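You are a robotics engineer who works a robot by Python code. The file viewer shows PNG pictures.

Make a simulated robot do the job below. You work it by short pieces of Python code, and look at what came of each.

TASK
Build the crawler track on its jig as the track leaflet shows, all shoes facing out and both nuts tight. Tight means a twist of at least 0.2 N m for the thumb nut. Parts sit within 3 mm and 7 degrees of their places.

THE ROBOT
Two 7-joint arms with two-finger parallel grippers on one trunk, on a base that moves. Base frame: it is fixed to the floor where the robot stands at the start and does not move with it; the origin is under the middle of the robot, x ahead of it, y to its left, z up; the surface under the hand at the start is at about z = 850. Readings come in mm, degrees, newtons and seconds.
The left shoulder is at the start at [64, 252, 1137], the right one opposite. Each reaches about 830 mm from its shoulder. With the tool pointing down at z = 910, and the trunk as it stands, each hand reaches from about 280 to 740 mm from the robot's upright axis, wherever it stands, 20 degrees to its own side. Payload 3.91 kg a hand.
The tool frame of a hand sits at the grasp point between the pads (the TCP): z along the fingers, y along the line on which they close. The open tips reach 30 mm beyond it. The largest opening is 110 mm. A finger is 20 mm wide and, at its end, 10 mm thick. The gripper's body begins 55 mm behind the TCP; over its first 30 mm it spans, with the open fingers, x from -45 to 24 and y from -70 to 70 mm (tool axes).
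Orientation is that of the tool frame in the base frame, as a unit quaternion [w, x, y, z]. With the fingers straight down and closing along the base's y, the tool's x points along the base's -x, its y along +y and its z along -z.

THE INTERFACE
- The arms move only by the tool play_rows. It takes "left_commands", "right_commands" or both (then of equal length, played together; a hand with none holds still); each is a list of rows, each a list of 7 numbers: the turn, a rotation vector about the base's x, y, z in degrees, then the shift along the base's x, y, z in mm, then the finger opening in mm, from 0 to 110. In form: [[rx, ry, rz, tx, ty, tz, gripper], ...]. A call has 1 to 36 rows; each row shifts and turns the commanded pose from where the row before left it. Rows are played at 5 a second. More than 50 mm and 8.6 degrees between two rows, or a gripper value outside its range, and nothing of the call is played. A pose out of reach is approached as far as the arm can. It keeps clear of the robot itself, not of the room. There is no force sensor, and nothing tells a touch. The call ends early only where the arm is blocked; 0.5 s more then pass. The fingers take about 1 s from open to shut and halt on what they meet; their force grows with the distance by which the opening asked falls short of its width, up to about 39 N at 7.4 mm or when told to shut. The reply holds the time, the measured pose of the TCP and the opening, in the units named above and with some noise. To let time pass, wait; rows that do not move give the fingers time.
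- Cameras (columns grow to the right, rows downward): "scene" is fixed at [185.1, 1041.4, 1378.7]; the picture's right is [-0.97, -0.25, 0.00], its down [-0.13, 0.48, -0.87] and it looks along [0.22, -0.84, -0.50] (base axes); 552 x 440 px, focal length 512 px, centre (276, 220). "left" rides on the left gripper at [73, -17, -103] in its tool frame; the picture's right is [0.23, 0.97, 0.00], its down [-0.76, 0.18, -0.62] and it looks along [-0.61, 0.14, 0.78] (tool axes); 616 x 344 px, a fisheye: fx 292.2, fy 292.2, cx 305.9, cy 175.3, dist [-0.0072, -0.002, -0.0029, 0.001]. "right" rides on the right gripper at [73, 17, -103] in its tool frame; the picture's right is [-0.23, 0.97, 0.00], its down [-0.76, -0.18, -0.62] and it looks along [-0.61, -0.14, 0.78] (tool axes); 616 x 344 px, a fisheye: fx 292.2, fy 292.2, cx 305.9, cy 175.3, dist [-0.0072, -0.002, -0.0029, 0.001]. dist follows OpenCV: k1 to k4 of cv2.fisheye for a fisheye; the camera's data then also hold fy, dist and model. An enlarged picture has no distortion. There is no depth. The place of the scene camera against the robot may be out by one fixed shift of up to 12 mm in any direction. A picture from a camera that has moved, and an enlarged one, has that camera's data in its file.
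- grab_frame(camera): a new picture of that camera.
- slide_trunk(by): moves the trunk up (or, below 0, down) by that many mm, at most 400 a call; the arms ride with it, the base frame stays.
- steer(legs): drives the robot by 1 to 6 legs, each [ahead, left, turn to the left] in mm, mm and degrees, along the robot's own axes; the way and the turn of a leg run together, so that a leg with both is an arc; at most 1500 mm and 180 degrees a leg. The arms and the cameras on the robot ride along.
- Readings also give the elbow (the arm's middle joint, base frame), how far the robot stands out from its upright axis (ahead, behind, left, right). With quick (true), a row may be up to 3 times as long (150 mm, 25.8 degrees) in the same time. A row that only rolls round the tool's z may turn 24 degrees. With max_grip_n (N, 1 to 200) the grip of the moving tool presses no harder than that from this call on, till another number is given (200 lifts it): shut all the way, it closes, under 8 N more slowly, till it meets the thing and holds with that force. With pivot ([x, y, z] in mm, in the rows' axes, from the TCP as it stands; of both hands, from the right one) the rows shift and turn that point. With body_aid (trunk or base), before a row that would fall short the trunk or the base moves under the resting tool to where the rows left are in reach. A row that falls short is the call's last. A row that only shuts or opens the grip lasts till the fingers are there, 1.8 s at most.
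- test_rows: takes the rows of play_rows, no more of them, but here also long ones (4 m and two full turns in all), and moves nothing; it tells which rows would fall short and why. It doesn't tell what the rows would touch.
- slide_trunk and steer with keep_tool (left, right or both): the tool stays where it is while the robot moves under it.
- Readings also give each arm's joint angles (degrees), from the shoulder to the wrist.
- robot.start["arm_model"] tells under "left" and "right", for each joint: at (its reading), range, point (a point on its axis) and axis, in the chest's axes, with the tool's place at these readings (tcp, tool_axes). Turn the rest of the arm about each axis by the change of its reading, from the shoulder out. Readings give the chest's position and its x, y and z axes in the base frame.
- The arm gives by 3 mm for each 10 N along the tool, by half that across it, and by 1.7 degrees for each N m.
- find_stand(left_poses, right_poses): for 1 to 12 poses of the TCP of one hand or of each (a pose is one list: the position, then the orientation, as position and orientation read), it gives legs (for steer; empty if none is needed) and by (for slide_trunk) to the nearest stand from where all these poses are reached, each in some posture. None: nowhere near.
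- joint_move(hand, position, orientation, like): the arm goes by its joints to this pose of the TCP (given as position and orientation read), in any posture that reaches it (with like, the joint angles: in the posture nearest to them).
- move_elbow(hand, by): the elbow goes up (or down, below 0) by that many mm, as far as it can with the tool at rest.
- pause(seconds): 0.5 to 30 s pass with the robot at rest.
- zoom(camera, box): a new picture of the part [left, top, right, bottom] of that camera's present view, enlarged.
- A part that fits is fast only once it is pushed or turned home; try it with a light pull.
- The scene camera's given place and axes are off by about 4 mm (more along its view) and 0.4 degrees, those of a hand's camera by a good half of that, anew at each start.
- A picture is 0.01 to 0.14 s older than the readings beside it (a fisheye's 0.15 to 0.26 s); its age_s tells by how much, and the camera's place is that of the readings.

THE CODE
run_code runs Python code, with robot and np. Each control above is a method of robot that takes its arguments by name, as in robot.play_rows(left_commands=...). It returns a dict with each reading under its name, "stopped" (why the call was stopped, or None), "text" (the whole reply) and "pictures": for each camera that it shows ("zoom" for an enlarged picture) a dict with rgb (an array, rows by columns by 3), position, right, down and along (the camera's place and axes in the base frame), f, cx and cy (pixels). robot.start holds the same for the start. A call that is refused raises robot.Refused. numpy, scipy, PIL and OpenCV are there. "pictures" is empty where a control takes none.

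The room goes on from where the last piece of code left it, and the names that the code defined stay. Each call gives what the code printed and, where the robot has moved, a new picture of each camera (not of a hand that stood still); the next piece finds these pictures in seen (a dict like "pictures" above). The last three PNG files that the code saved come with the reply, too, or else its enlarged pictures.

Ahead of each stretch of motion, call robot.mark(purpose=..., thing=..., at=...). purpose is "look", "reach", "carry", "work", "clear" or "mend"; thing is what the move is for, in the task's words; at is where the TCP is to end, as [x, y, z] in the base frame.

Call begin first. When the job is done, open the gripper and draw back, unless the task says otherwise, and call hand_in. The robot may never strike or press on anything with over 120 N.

Request:
begin()

```text
The code runs in /workdir/runs/start0.
t: 0.0
left_position: [378.3, 414.8, 1192.0]
left_orientation: [0.0, 0.0, 1.0, 0.0]
left_width: 110.0
left_joint angles: [24.2, 121.1, 24.5, 106.5, 126.2, -98.9, 27.0]
left_elbow: [101.1, 529.6, 1316.1]
right_position: [432.0, 2.5, 1119.3]
right_orientation: [0.0, 0.0, 1.0, 0.0]
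right_width: 110.0
right_joint angles: [127.5, 10.7, -72.6, 94.3, 102.5, -108.2, 87.2]
right_elbow: [387.9, -284.8, 1208.2]
trunk travel left (down, up): [-400.0, 114.0]
robot x, y, heading: [2.1, -0.1, -0.1]
stands out: [483.0, 291.0, 610.0, 350.0]
chest position: [45.5, 0.7, 1145.6]
chest axes: [[0.8926, 0.0, -0.4508], [0.0, 1.0, 0.0], [0.4508, 0.0, 0.8926]]
at 0 s; pictures: scene, right, left
```

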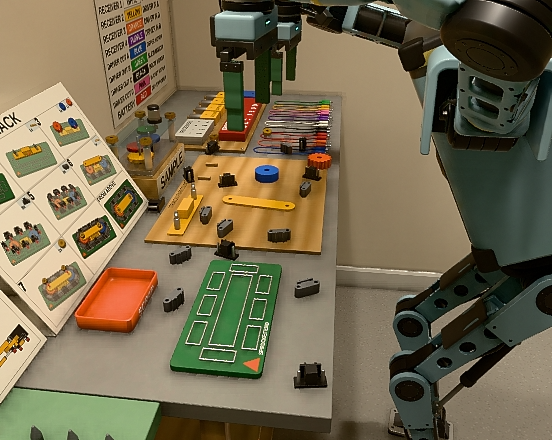

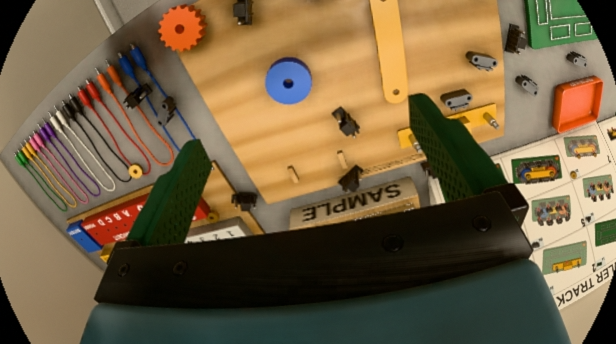

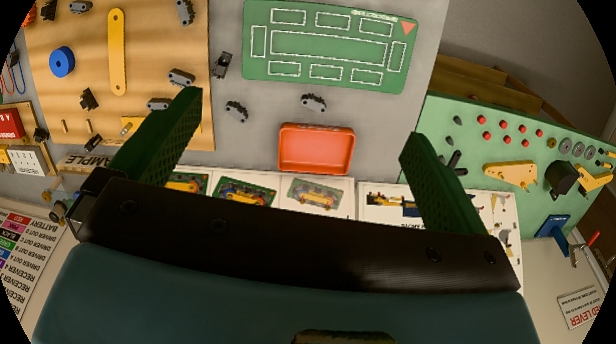

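```python
from PIL import Image
import os
print(os.getcwd())
print(robot.start.keys())
print(robot.start['text'])
def z(cam, box, name=None):
    r = robot.zoom(camera=cam, box=box)
    p = r['pictures']['zoom']
    if name: Image.fromarray(p['rgb']).save(name+'.png')
    return p
p1=z('scene',[0,70,170,350],'a')
print(p1['rgb'].shape, {k:v for k,v in p1.items() if k!='rgb'})
p2=z('scene',[130,120,345,290],'b')
p3=z('scene',[60,230,345,420],'c')
```

```text
/workdir/runs/start0
dict_keys(['stopped', 'text', 't', 'left_position', 'left_orientation', 'left_width', 'left_joint angles', 'left_elbow', 'right_position', 'right_orientation', 'right_width', 'right_joint angles', 'right_elbow', 'trunk travel left (down, up)', 'robot x, y, heading', 'stands out', 'chest position', 'chest axes', 'pictures', 'arm_model'])
t: 0.0
left_position: [378.3, 414.8, 1192.0]
left_orientation: [0.0, 0.0, 1.0, 0.0]
left_width: 110.0
left_joint angles: [24.2, 121.1, 24.5, 106.5, 126.2, -98.9, 27.0]
left_elbow: [101.1, 529.6, 1316.1]
right_position: [432.0, 2.5, 1119.3]
right_orientation: [0.0, 0.0, 1.0, 0.0]
right_width: 110.0
right_joint angles: [127.5, 10.7, -72.6, 94.3, 102.5, -108.2, 87.2]
right_elbow: [387.9, -284.8, 1208.2]
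trunk travel left (down, up): [-400.0, 114.0]
robot x, y, heading: [2.1, -0.1, -0.1]
stands out: [483.0, 291.0, 610.0, 350.0]
chest position: [45.5, 0.7, 1145.6]
chest axes: [[0.8926, 0.0, -0.4508], [0.0, 1.0, 0.0], [0.4508, 0.0, 0.8926]]
(440, 552, 3) {'position': array([ 185.1, 1041.4, 1378.7]), 'right': array([-0.9672, -0.2541,  0.    ]), 'down': array([-0.126 ,  0.4797, -0.8683]), 'along': array([ 0.2206, -0.8398, -0.496 ]), 'f': 803.9, 'cx': 433.7, 'cy': 235.7, 'age_s': 0.113}
at 0 s; pictures: a.png, b.png, c.png
```

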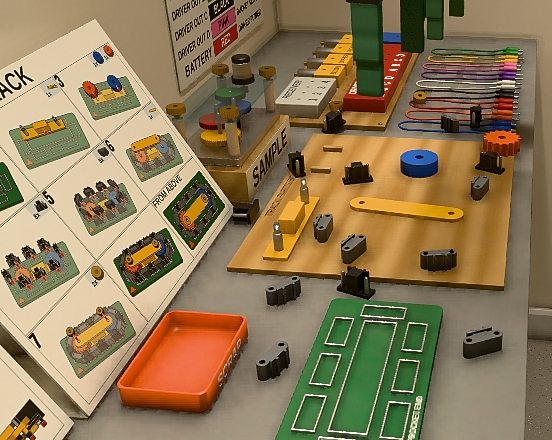

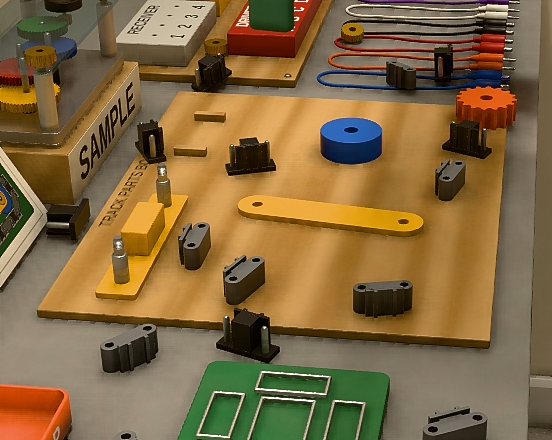

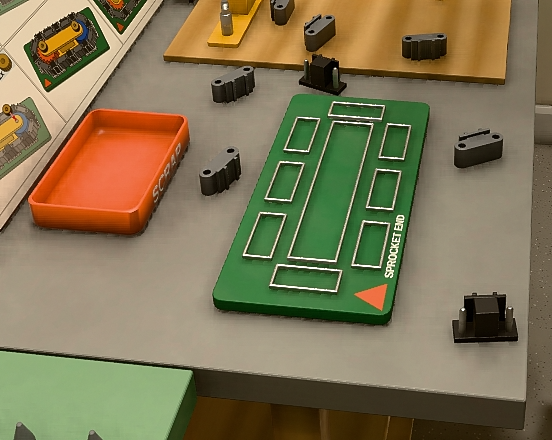

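```python
p1=z('scene',[0,80,92,153],'a')
p2=z('scene',[0,140,92,213],'b')
p3=z('scene',[60,140,152,213],'c')
```

```text
at 0 s; pictures: a.png, b.png, c.png
```

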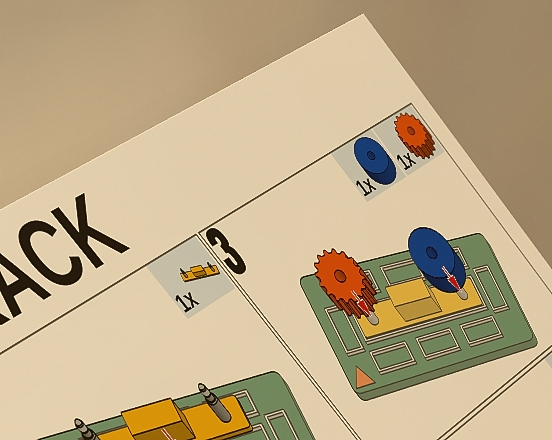

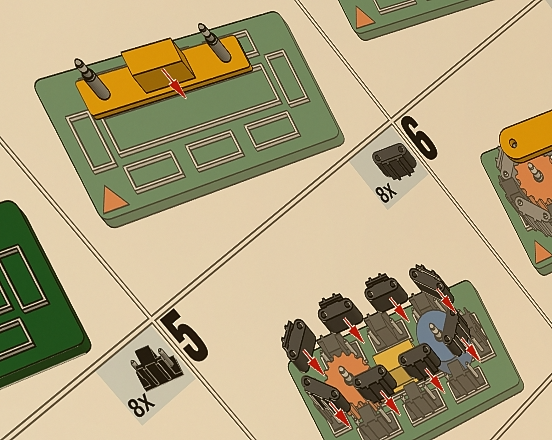

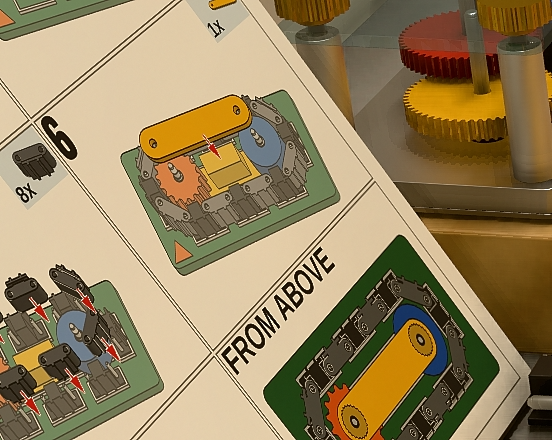

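```python
p1=z('scene',[0,200,92,273],'a')
p2=z('scene',[60,180,152,253],'b')
p3=z('scene',[10,250,102,323],'c')
```

```text
at 0 s; pictures: a.png, b.png, c.png
```

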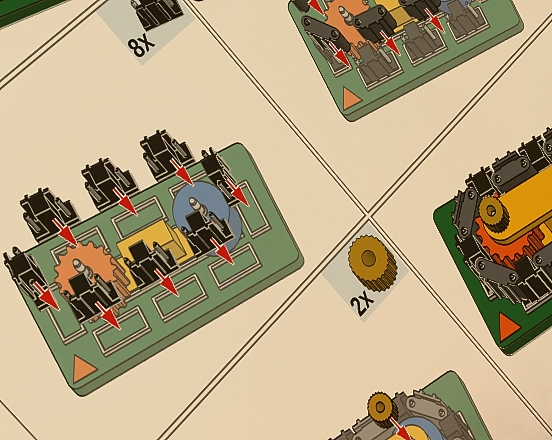

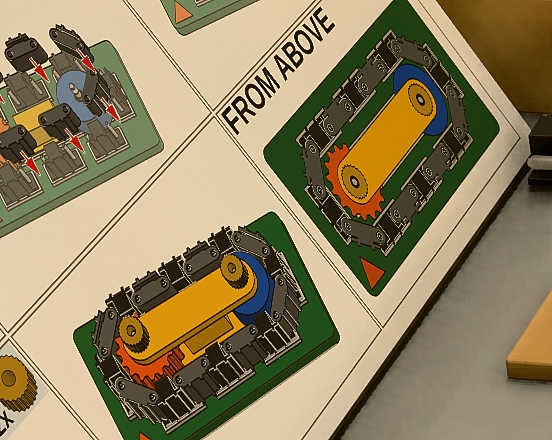

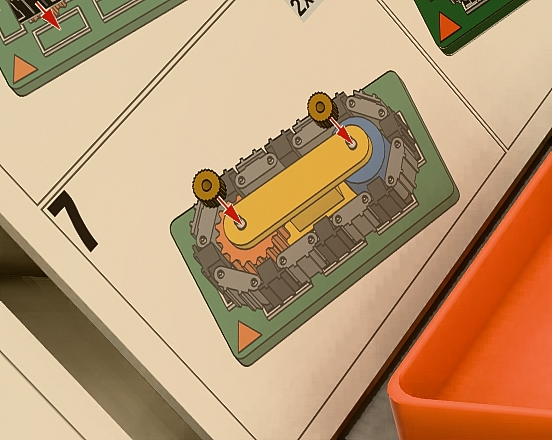

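```python
p1=z('right',[480,110,616,310],'a')
p2=z('left',[150,160,360,230],'b')
p3=z('left',[200,0,440,130],'c')
for p in (p1,p2,p3): print(p['rgb'].shape, {k:v for k,v in p.items() if k!='rgb'})
```

```text
(616, 616, 3) {'position': array([ 357.9,   18.7, 1221.3]), 'right': array([2.271e-01, 9.739e-01, 3.000e-04]), 'down': array([ 0.7614, -0.1778,  0.6233]), 'along': array([ 0.6071, -0.1413, -0.782 ]), 'f': 241.5, 'cx': 97.8, 'cy': 97.8, 'age_s': 0.23}
(616, 616, 3) {'position': array([ 305.2,  399.8, 1295.4]), 'right': array([-2.282e-01,  9.736e-01, -2.000e-04]), 'down': array([0.76  , 0.1783, 0.6251]), 'along': array([ 0.6086,  0.1425, -0.7805]), 'f': 779.1, 'cx': 468.0, 'cy': 248.4, 'age_s': 0.169}
(616, 616, 3) {'position': array([ 305.2,  399.8, 1295.4]), 'right': array([-2.282e-01,  9.736e-01, -2.000e-04]), 'down': array([0.76  , 0.1783, 0.6251]), 'along': array([ 0.6086,  0.1425, -0.7805]), 'f': 606.4, 'cx': 266.2, 'cy': 583.9, 'age_s': 0.169}
at 0 s; pictures: a.png, b.png, c.png
```

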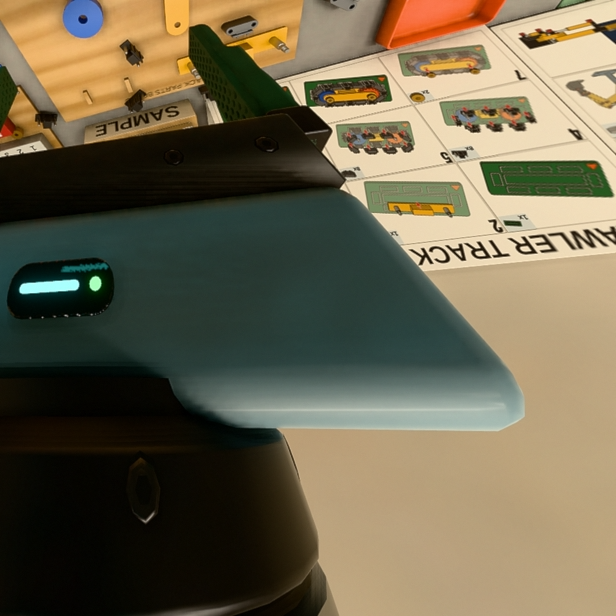

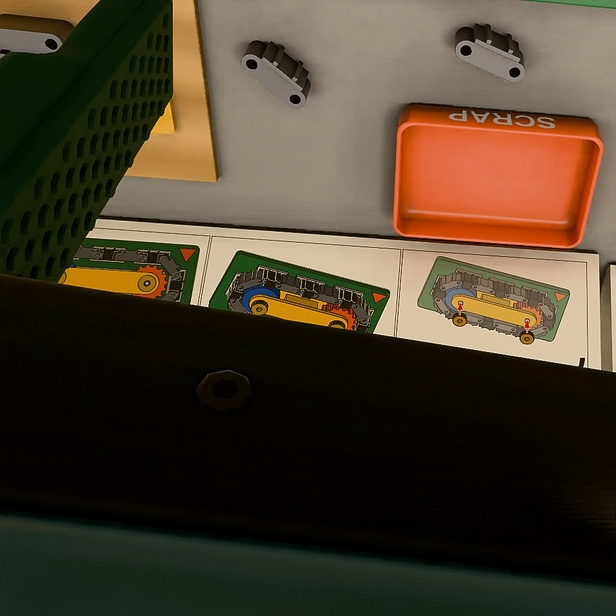

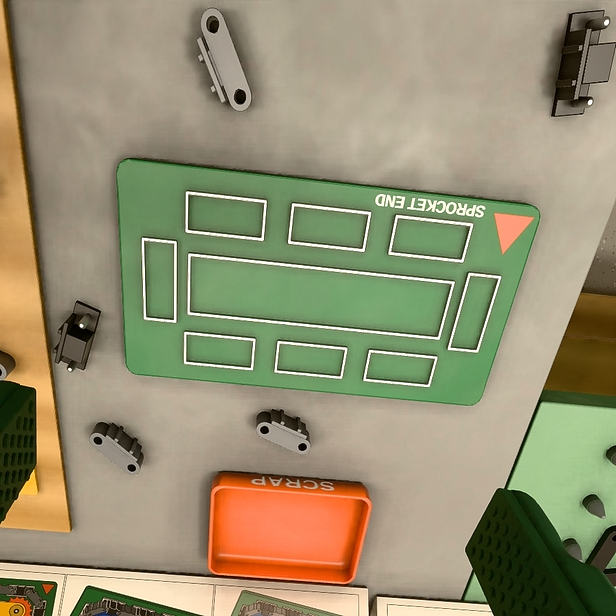

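```python
p1=z('right',[540,190,616,300],'a')
p2=z('right',[510,130,600,230],'b')
p3=z('right',[570,150,616,260],'c')
for p in (p1,p2,p3): print(p['rgb'].shape, {k:v for k,v in p.items() if k!='rgb'})
```

```text
(616, 616, 3) {'position': array([ 357.9,   18.7, 1221.3]), 'right': array([2.271e-01, 9.739e-01, 3.000e-04]), 'down': array([ 0.7614, -0.1778,  0.6233]), 'along': array([ 0.6071, -0.1413, -0.782 ]), 'f': 296.3, 'cx': -19.5, 'cy': -19.5, 'age_s': 0.23}
(616, 616, 3) {'position': array([ 357.9,   18.7, 1221.3]), 'right': array([2.271e-01, 9.739e-01, 3.000e-04]), 'down': array([ 0.7614, -0.1778,  0.6233]), 'along': array([ 0.6071, -0.1413, -0.782 ]), 'f': 754.1, 'cx': -637.6, 'cy': 287.1, 'age_s': 0.23}
(616, 616, 3) {'position': array([ 357.9,   18.7, 1221.3]), 'right': array([2.271e-01, 9.739e-01, 3.000e-04]), 'down': array([ 0.7614, -0.1778,  0.6233]), 'along': array([ 0.6071, -0.1413, -0.782 ]), 'f': 889.0, 'cx': -1148.3, 'cy': 135.2, 'age_s': 0.23}
at 0 s; pictures: a.png, b.png, c.png
```

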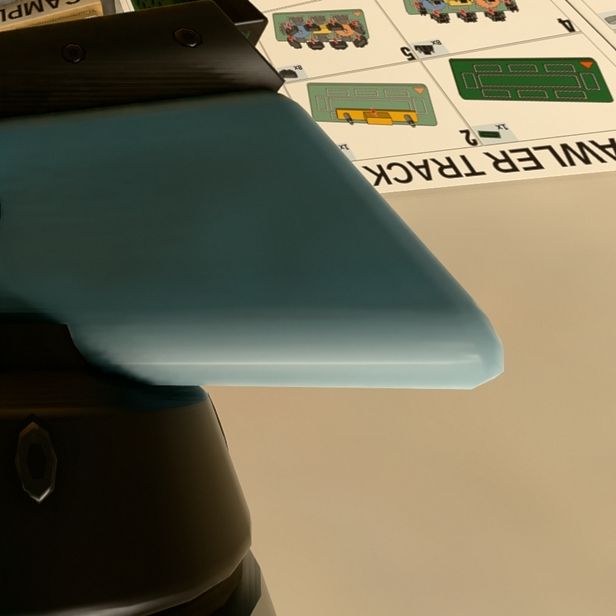

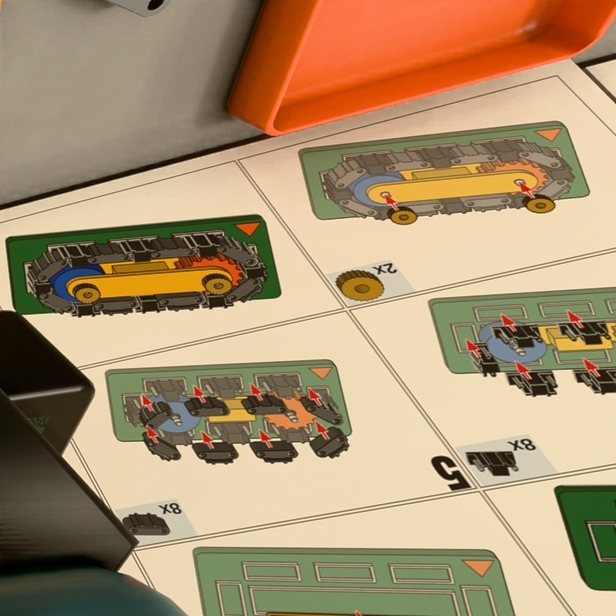

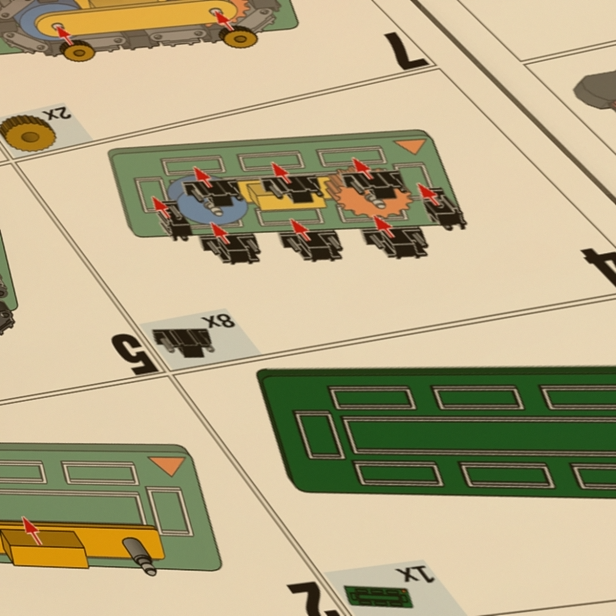

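```python
import cv2, json, pickle
from scipy.spatial.transform import Rotation as Rot
from scipy.optimize import least_squares
np.set_printoptions(precision=2, suppress=True, linewidth=160)
S0 = robot.start['pictures']
for k,v in S0.items(): print(k,{a:b for a,b in v.items() if a!='rgb'})
def camR(p): 
    R=np.array([p['right'],p['down'],p['along']],float)
    U,_,Vt=np.linalg.svd(R); return U@Vt
def proj(p,X):
    X=np.atleast_2d(np.asarray(X,float)); c=(X-np.asarray(p['position']))@camR(p).T
    if p.get('dist') is not None:
        r=np.hypot(c[:,0],c[:,1]); th=np.arctan2(r,c[:,2]); k=p['dist']
        td=th*(1+k[0]*th**2+k[1]*th**4+k[2]*th**6+k[3]*th**8)
        s=td/np.maximum(r,1e-9)
        return np.stack([p['cx']+p['f']*c[:,0]*s,p['cy']+p.get('fy',p['f'])*c[:,1]*s],1)
    return np.stack([p['cx']+p['f']*c[:,0]/c[:,2],p['cy']+p['f']*c[:,1]/c[:,2]],1)
def ray(p,uv):
    uv=np.atleast_2d(np.asarray(uv,float)); x=(uv[:,0]-p['cx'])/p['f']; y=(uv[:,1]-p['cy'])/p.get('fy',p['f'])
    if p.get('dist') is not None:
        td=np.hypot(x,y); th=td.copy(); k=p['dist']
        for _ in range(10): th=td/(1+k[0]*th**2+k[1]*th**4+k[2]*th**6+k[3]*th**8)
        s=np.sin(th)/np.maximum(td,1e-9); d=np.stack([x*s,y*s,np.cos(th)],1)
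    else:
        d=np.stack([x,y,np.ones_like(x)],1); d/=np.linalg.norm(d,axis=1)[:,None]
    return d@camR(p)
def onz(p,uv,zz):
    d=ray(p,uv); o=np.asarray(p['position'],float); t=(zz-o[2])/d[:,2]; return o+d*t[:,None]
def tri(obs):
    A=np.zeros((3,3));b=np.zeros(3)
    for p,uv in obs:
        d=ray(p,uv)[0]; M=np.eye(3)-np.outer(d,d); A+=M; b+=M@np.asarray(p['position'],float)
    X=np.linalg.solve(A,b)
    res=[np.linalg.norm(np.cross(ray(p,uv)[0],X-np.asarray(p['position']))) for p,uv in obs]
    return X,np.array(res)
def ortho(p,x0,x1,y0,y1,zz,s=2.0):
    # picture: up = +x, left = +y
    xs=np.arange(x1,x0,-1/s); ys=np.arange(y1,y0,-1/s)
    YY,XX=np.meshgrid(ys,xs); P=np.stack([XX.ravel(),YY.ravel(),np.full(XX.size,zz)],1)
    uv=proj(p,P).astype(np.float32)
    return cv2.remap(p['rgb'],uv[:,0].reshape(XX.shape),uv[:,1].reshape(XX.shape),cv2.INTER_CUBIC)
def save(im,name): Image.fromarray(np.ascontiguousarray(im)).save(name+'.png')
R1=z('right',[100,0,330,200],'a')
R2=z('right',[300,0,530,200],'b')
R3=z('right',[440,0,616,150],'c')
```

```text
scene {'position': array([ 185.1, 1041.4, 1378.7]), 'right': array([-0.97, -0.25,  0.  ]), 'down': array([-0.13,  0.48, -0.87]), 'along': array([ 0.22, -0.84, -0.5 ]), 'f': 511.6, 'cx': 276.0, 'cy': 220.0, 'age_s': 0.113}
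right {'position': array([ 357.9,   18.7, 1221.3]), 'right': array([0.23, 0.97, 0.  ]), 'down': array([ 0.76, -0.18,  0.62]), 'along': array([ 0.61, -0.14, -0.78]), 'f': 292.2, 'cx': 305.9, 'cy': 175.3, 'fy': 292.2, 'dist': array([-0.01, -0.  , -0.  ,  0.  ]), 'model': 'fisheye', 'age_s': 0.23}
left {'position': array([ 305.2,  399.8, 1295.4]), 'right': array([-0.23,  0.97, -0.  ]), 'down': array([0.76, 0.18, 0.63]), 'along': array([ 0.61,  0.14, -0.78]), 'f': 292.2, 'cx': 305.9, 'cy': 175.3, 'fy': 292.2, 'dist': array([-0.01, -0.  , -0.  ,  0.  ]), 'model': 'fisheye', 'age_s': 0.169}
at 0 s; pictures: a.png, b.png, c.png
```

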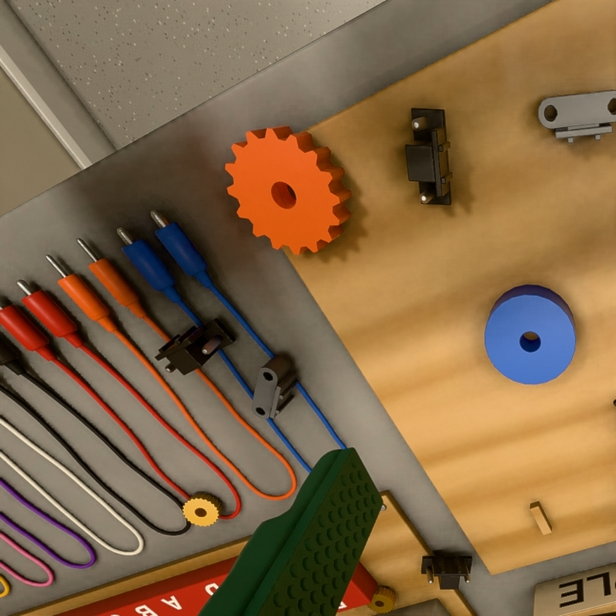

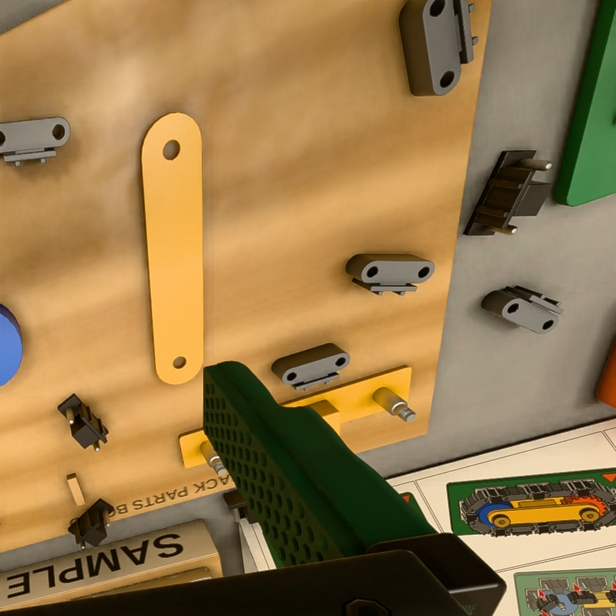

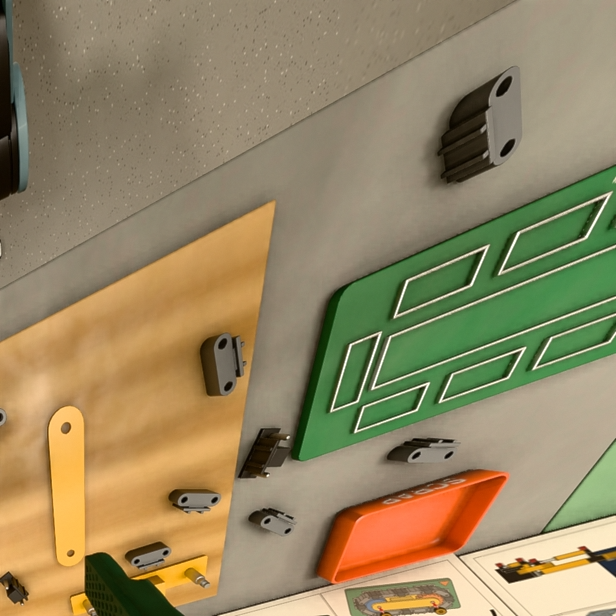

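```python
def gf(cam): return robot.grab_frame(camera=cam)['pictures'][cam]
SZ={'scene':(552,440),'left':(616,344),'right':(616,344)}
def zat(cam,X,half,base=None,minhalf=None):
    b=base if base is not None else gf(cam)
    X=np.asarray(X,float)
    pts=X+half*np.array([[1,1,0],[1,-1,0],[-1,1,0],[-1,-1,0]])
    uv=proj(b,pts); W,H=SZ[cam]
    l,t=uv.min(0); r,bt=uv.max(0)
    l=max(0,l);t=max(0,t);r=min(W,r);bt=min(H,bt)
    if r-l<4 or bt-t<4: return None
    return robot.zoom(camera=cam,box=[float(l),float(t),float(r),float(bt)])['pictures']['zoom']
def mosaic(cam,x0,x1,y0,y1,zz,s=2.0,tile=100):
    b=gf(cam); out=np.zeros((int((x1-x0)*s),int((y1-y0)*s),3),np.uint8)
    for xa in np.arange(x0,x1,tile):
        for ya in np.arange(y0,y1,tile):
            try: p=zat(cam,[xa+tile/2,ya+tile/2,zz],tile/2,b)
            except Exception as e: p=None; print(e)
            if p is None: continue
            o=ortho(p,xa,xa+tile,ya,ya+tile,zz,s)
            i=int((x1-xa-tile)*s); j=int((y1-ya-tile)*s)
            out[i:i+o.shape[0],j:j+o.shape[1]]=o[:out.shape[0]-i,:out.shape[1]-j]
    return out
def grid(im,x0,x1,y0,y1,s,step=50):
    im=im.copy()
    for x in np.arange(np.ceil(x0/step)*step,x1+1,step):
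        i=int(round((x1-x)*s)); cv2.line(im,(0,i),(8,i),(255,0,0),1); cv2.putText(im,str(int(x)),(10,i+4),0,0.4,(255,255,255),1)
        for y in np.arange(np.ceil(y0/step)*step,y1+1,step):
            j=int(round((y1-y)*s)); cv2.drawMarker(im,(j,i),(0,255,255),cv2.MARKER_CROSS,6,1)
    for y in np.arange(np.ceil(y0/step)*step,y1+1,step):
        j=int(round((y1-y)*s)); cv2.putText(im,str(int(y)),(j-12,12),0,0.4,(255,255,255),1)
    return im
M={}
for cam in ('scene','left','right'):
    M[cam]=mosaic(cam,250,750,-300,600,850,1.5)
    save(grid(M[cam],250,750,-300,600,1.5),'m_'+cam)
```

```text
at 0 s; pictures: m_scene.png, m_left.png, m_right.png
```

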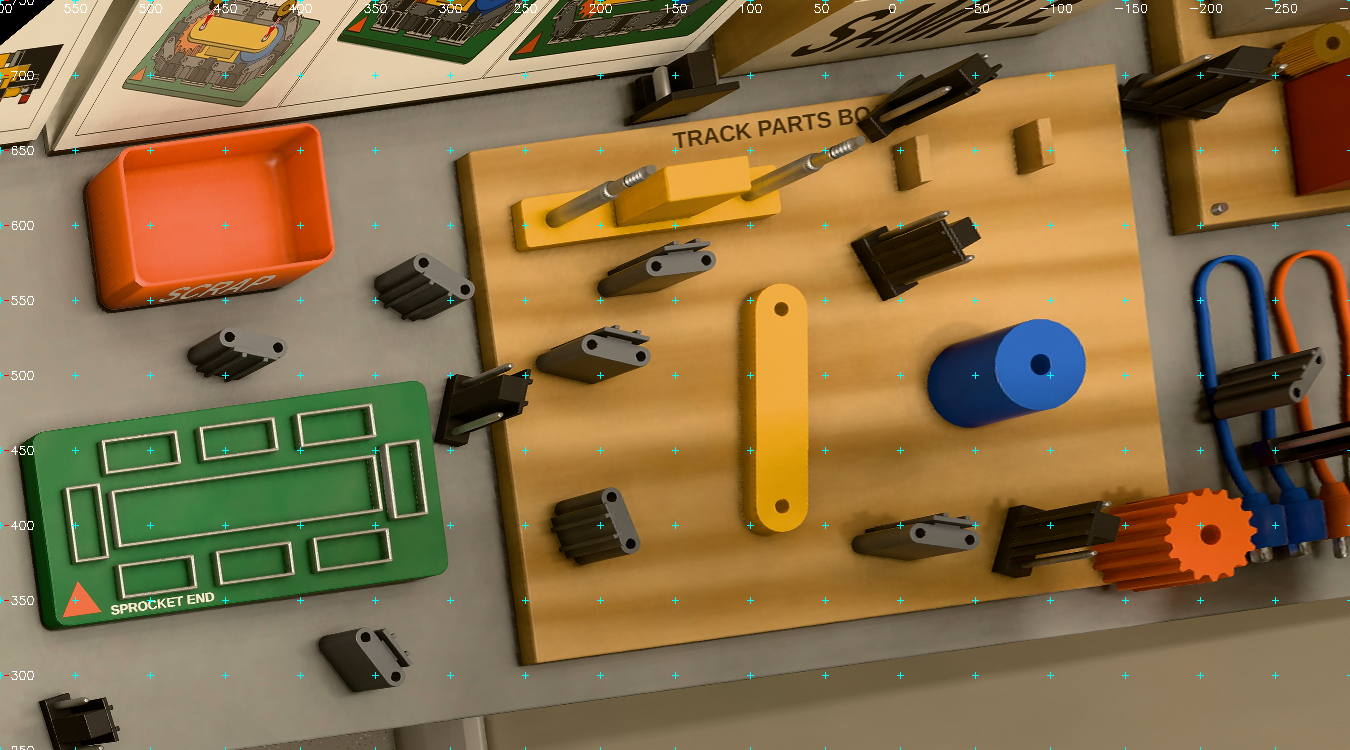

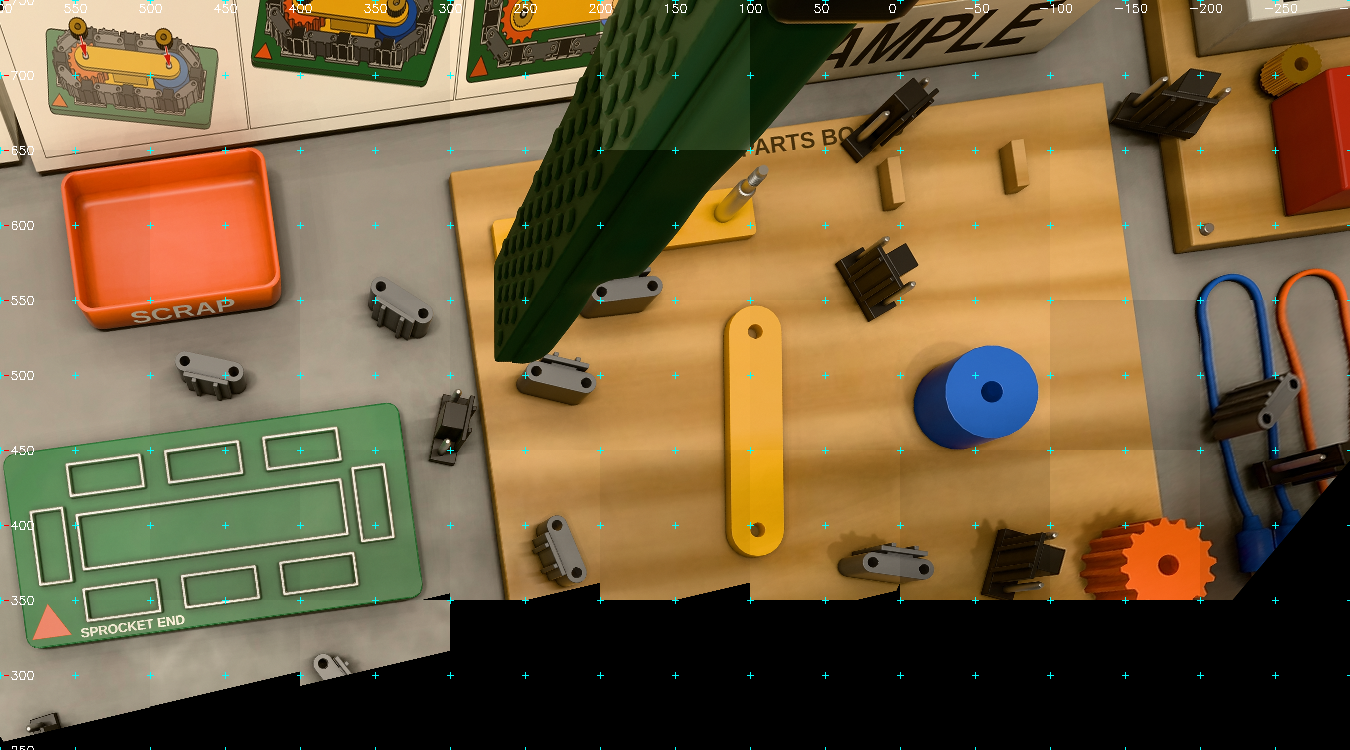

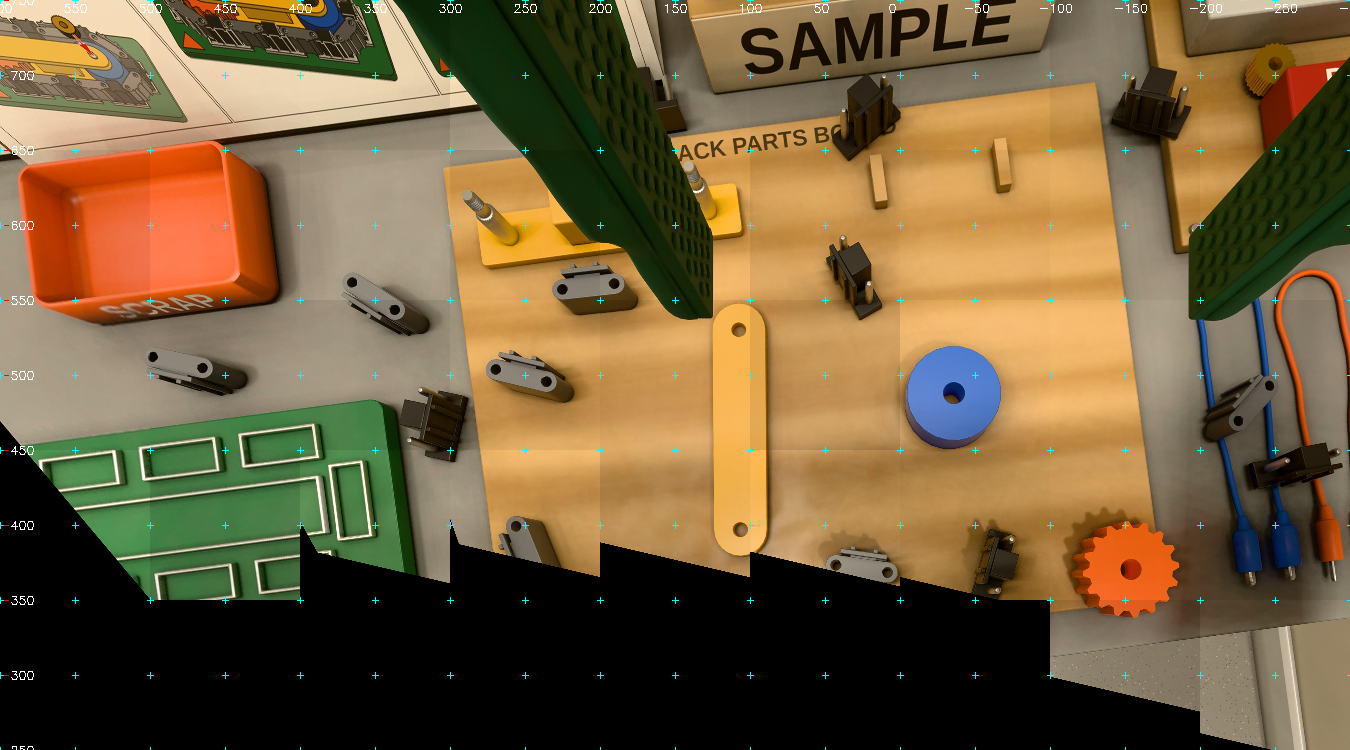

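```python
def sheet(ims,cols=3,sz=440,labels=None):
    rows=(len(ims)+cols-1)//cols; out=np.zeros((rows*sz,cols*sz,3),np.uint8)
    for i,im in enumerate(ims):
        if im is None: continue
        h,w=im.shape[:2]; k=sz/max(h,w); r=cv2.resize(im,(int(w*k),int(h*k)),interpolation=cv2.INTER_AREA if k<1 else cv2.INTER_CUBIC)
        if labels: r=r.copy(); cv2.putText(r,str(labels[i]),(5,18),0,0.6,(0,255,255),2)
        out[(i//cols)*sz:(i//cols)*sz+r.shape[0],(i%cols)*sz:(i%cols)*sz+r.shape[1]]=r
    return out
def gam(im,g=0.55): return (255*(im/255.)**g).astype(np.uint8)
B={c:gf(c) for c in SZ}
pins0={'P1':(270,565),'P2':(465,300),'P3':(680,155),'P4':(665,20),'P5':(562,28),'P6':(372,-65),'P7':(670,-165),'P8':(435,-258)}
for cam in ('scene','right','left'):
    ims=[]
    for k,(x,y) in pins0.items():
        off=np.array([10,-10,0]) if cam=='scene' else 0
        try: p=zat(cam,np.array([x,y,865])+off,35,B[cam])
        except Exception as e: p=None
        ims.append(None if p is None else gam(p['rgb']))
    save(sheet(ims,4,380,list(pins0)),'s_'+cam)
```

```text
at 0 s; pictures: s_scene.png, s_right.png, s_left.png
```

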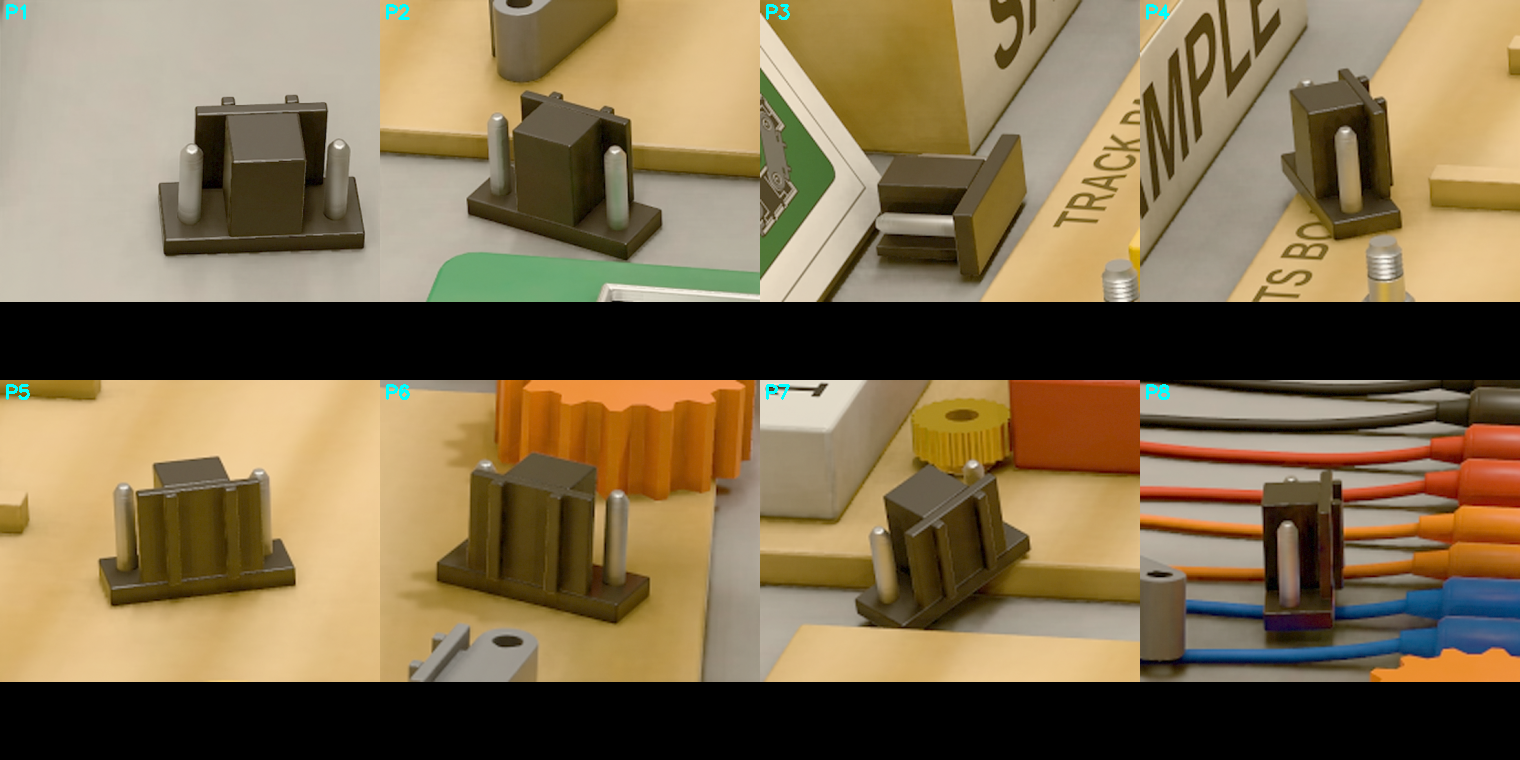

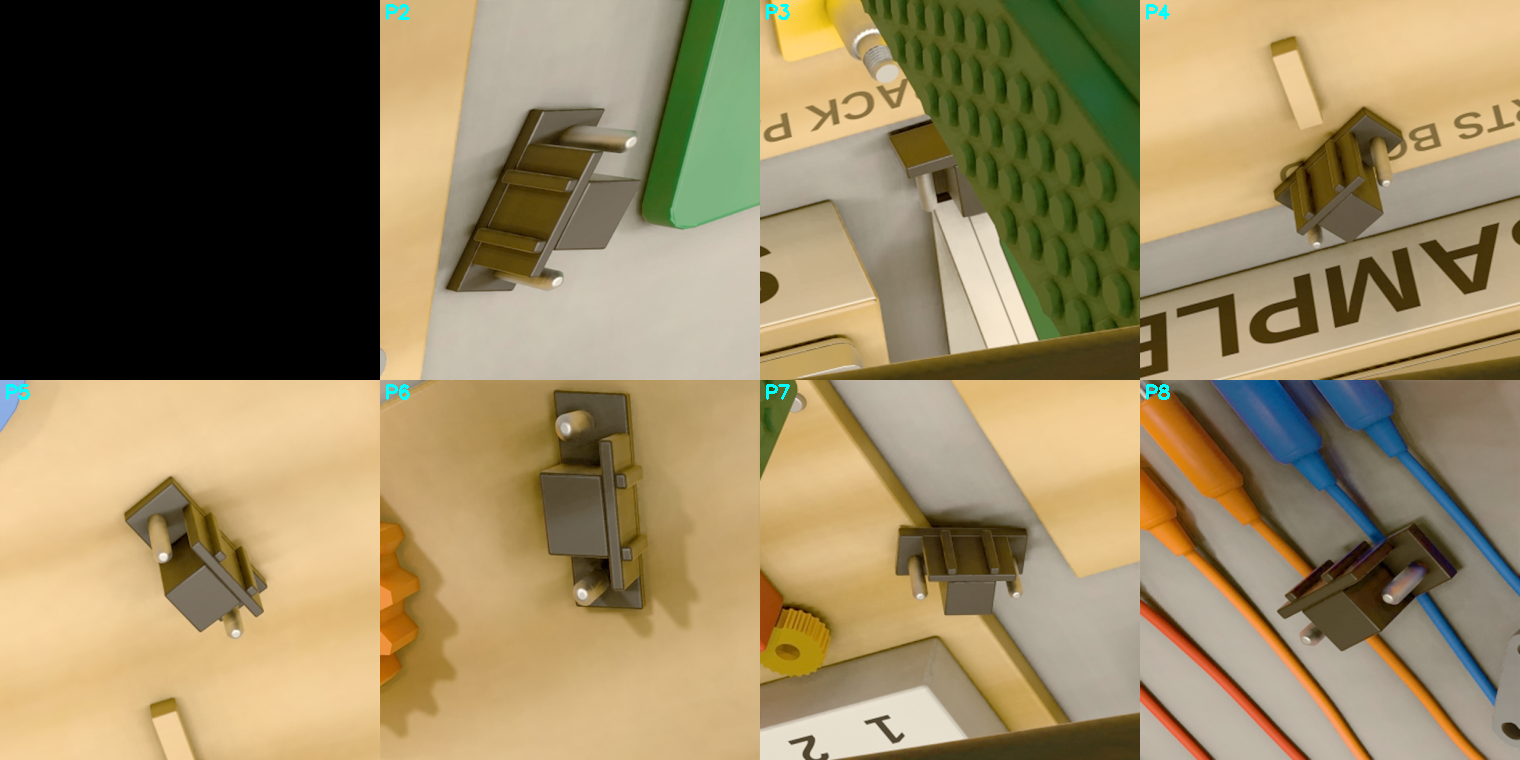

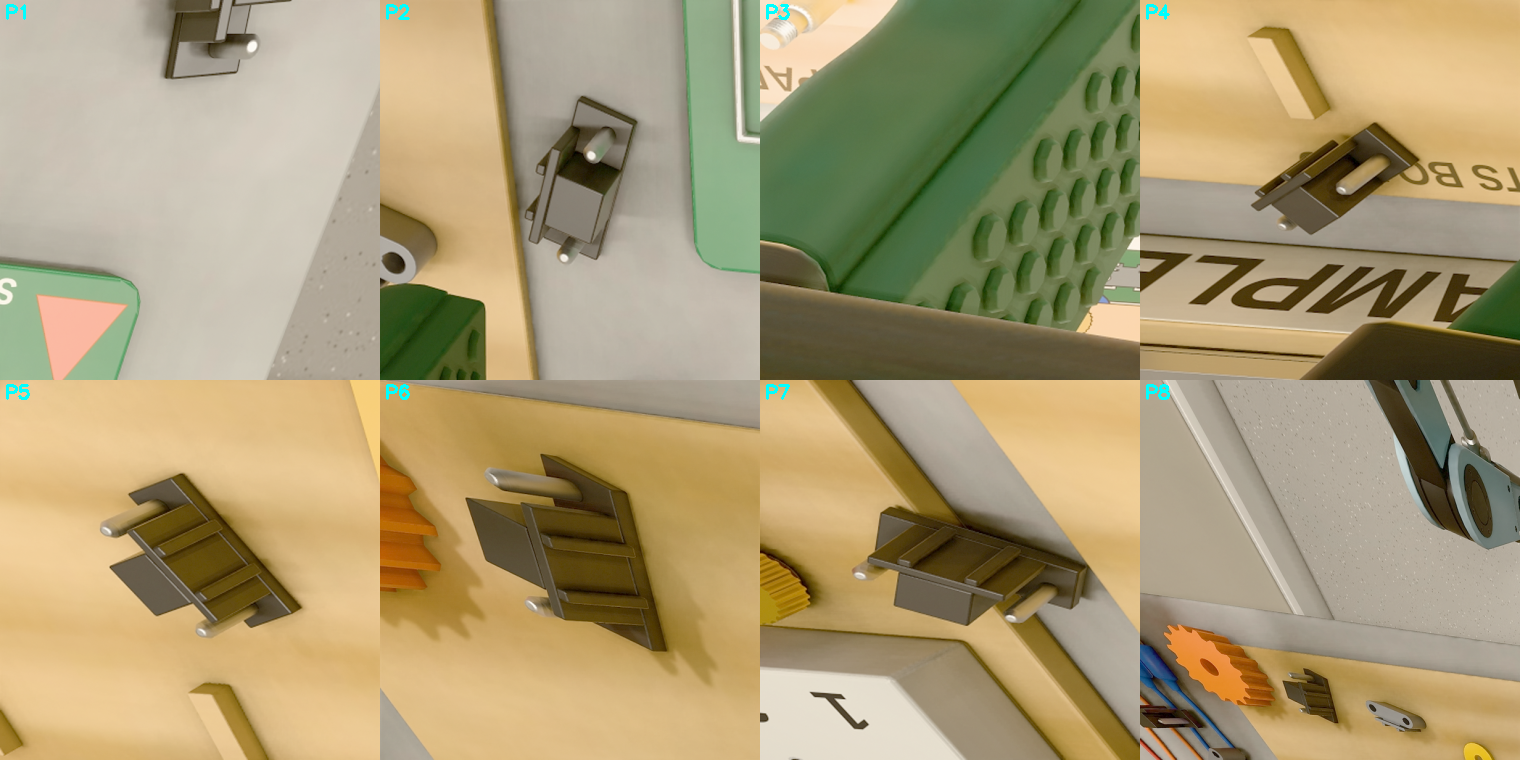

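```python
oth={'B1':(500,457),'B2':(543,330),'B3':(495,230),'B4':(552,190),'B5':(385,232),'B6':(372,20),'B7':(470,-225),'B8':(300,372),'N1':(690,-235),'N2':(545,-315),'spr':(370,-145),'idl':(485,-35)}
for cam in ('scene','right','left'):
    ims=[]
    for k,(x,y) in oth.items():
        off=np.array([10,-10,0]) if cam=='scene' else 0
        try: p=zat(cam,np.array([x,y,865])+off,35 if k[0] in 'BN' else 45,B[cam])
        except Exception as e: p=None
        ims.append(None if p is None else gam(p['rgb'],0.7))
    save(sheet(ims,4,380,list(oth)),'s_'+cam)
```

```text
at 0 s; pictures: s_scene.png, s_right.png, s_left.png
```

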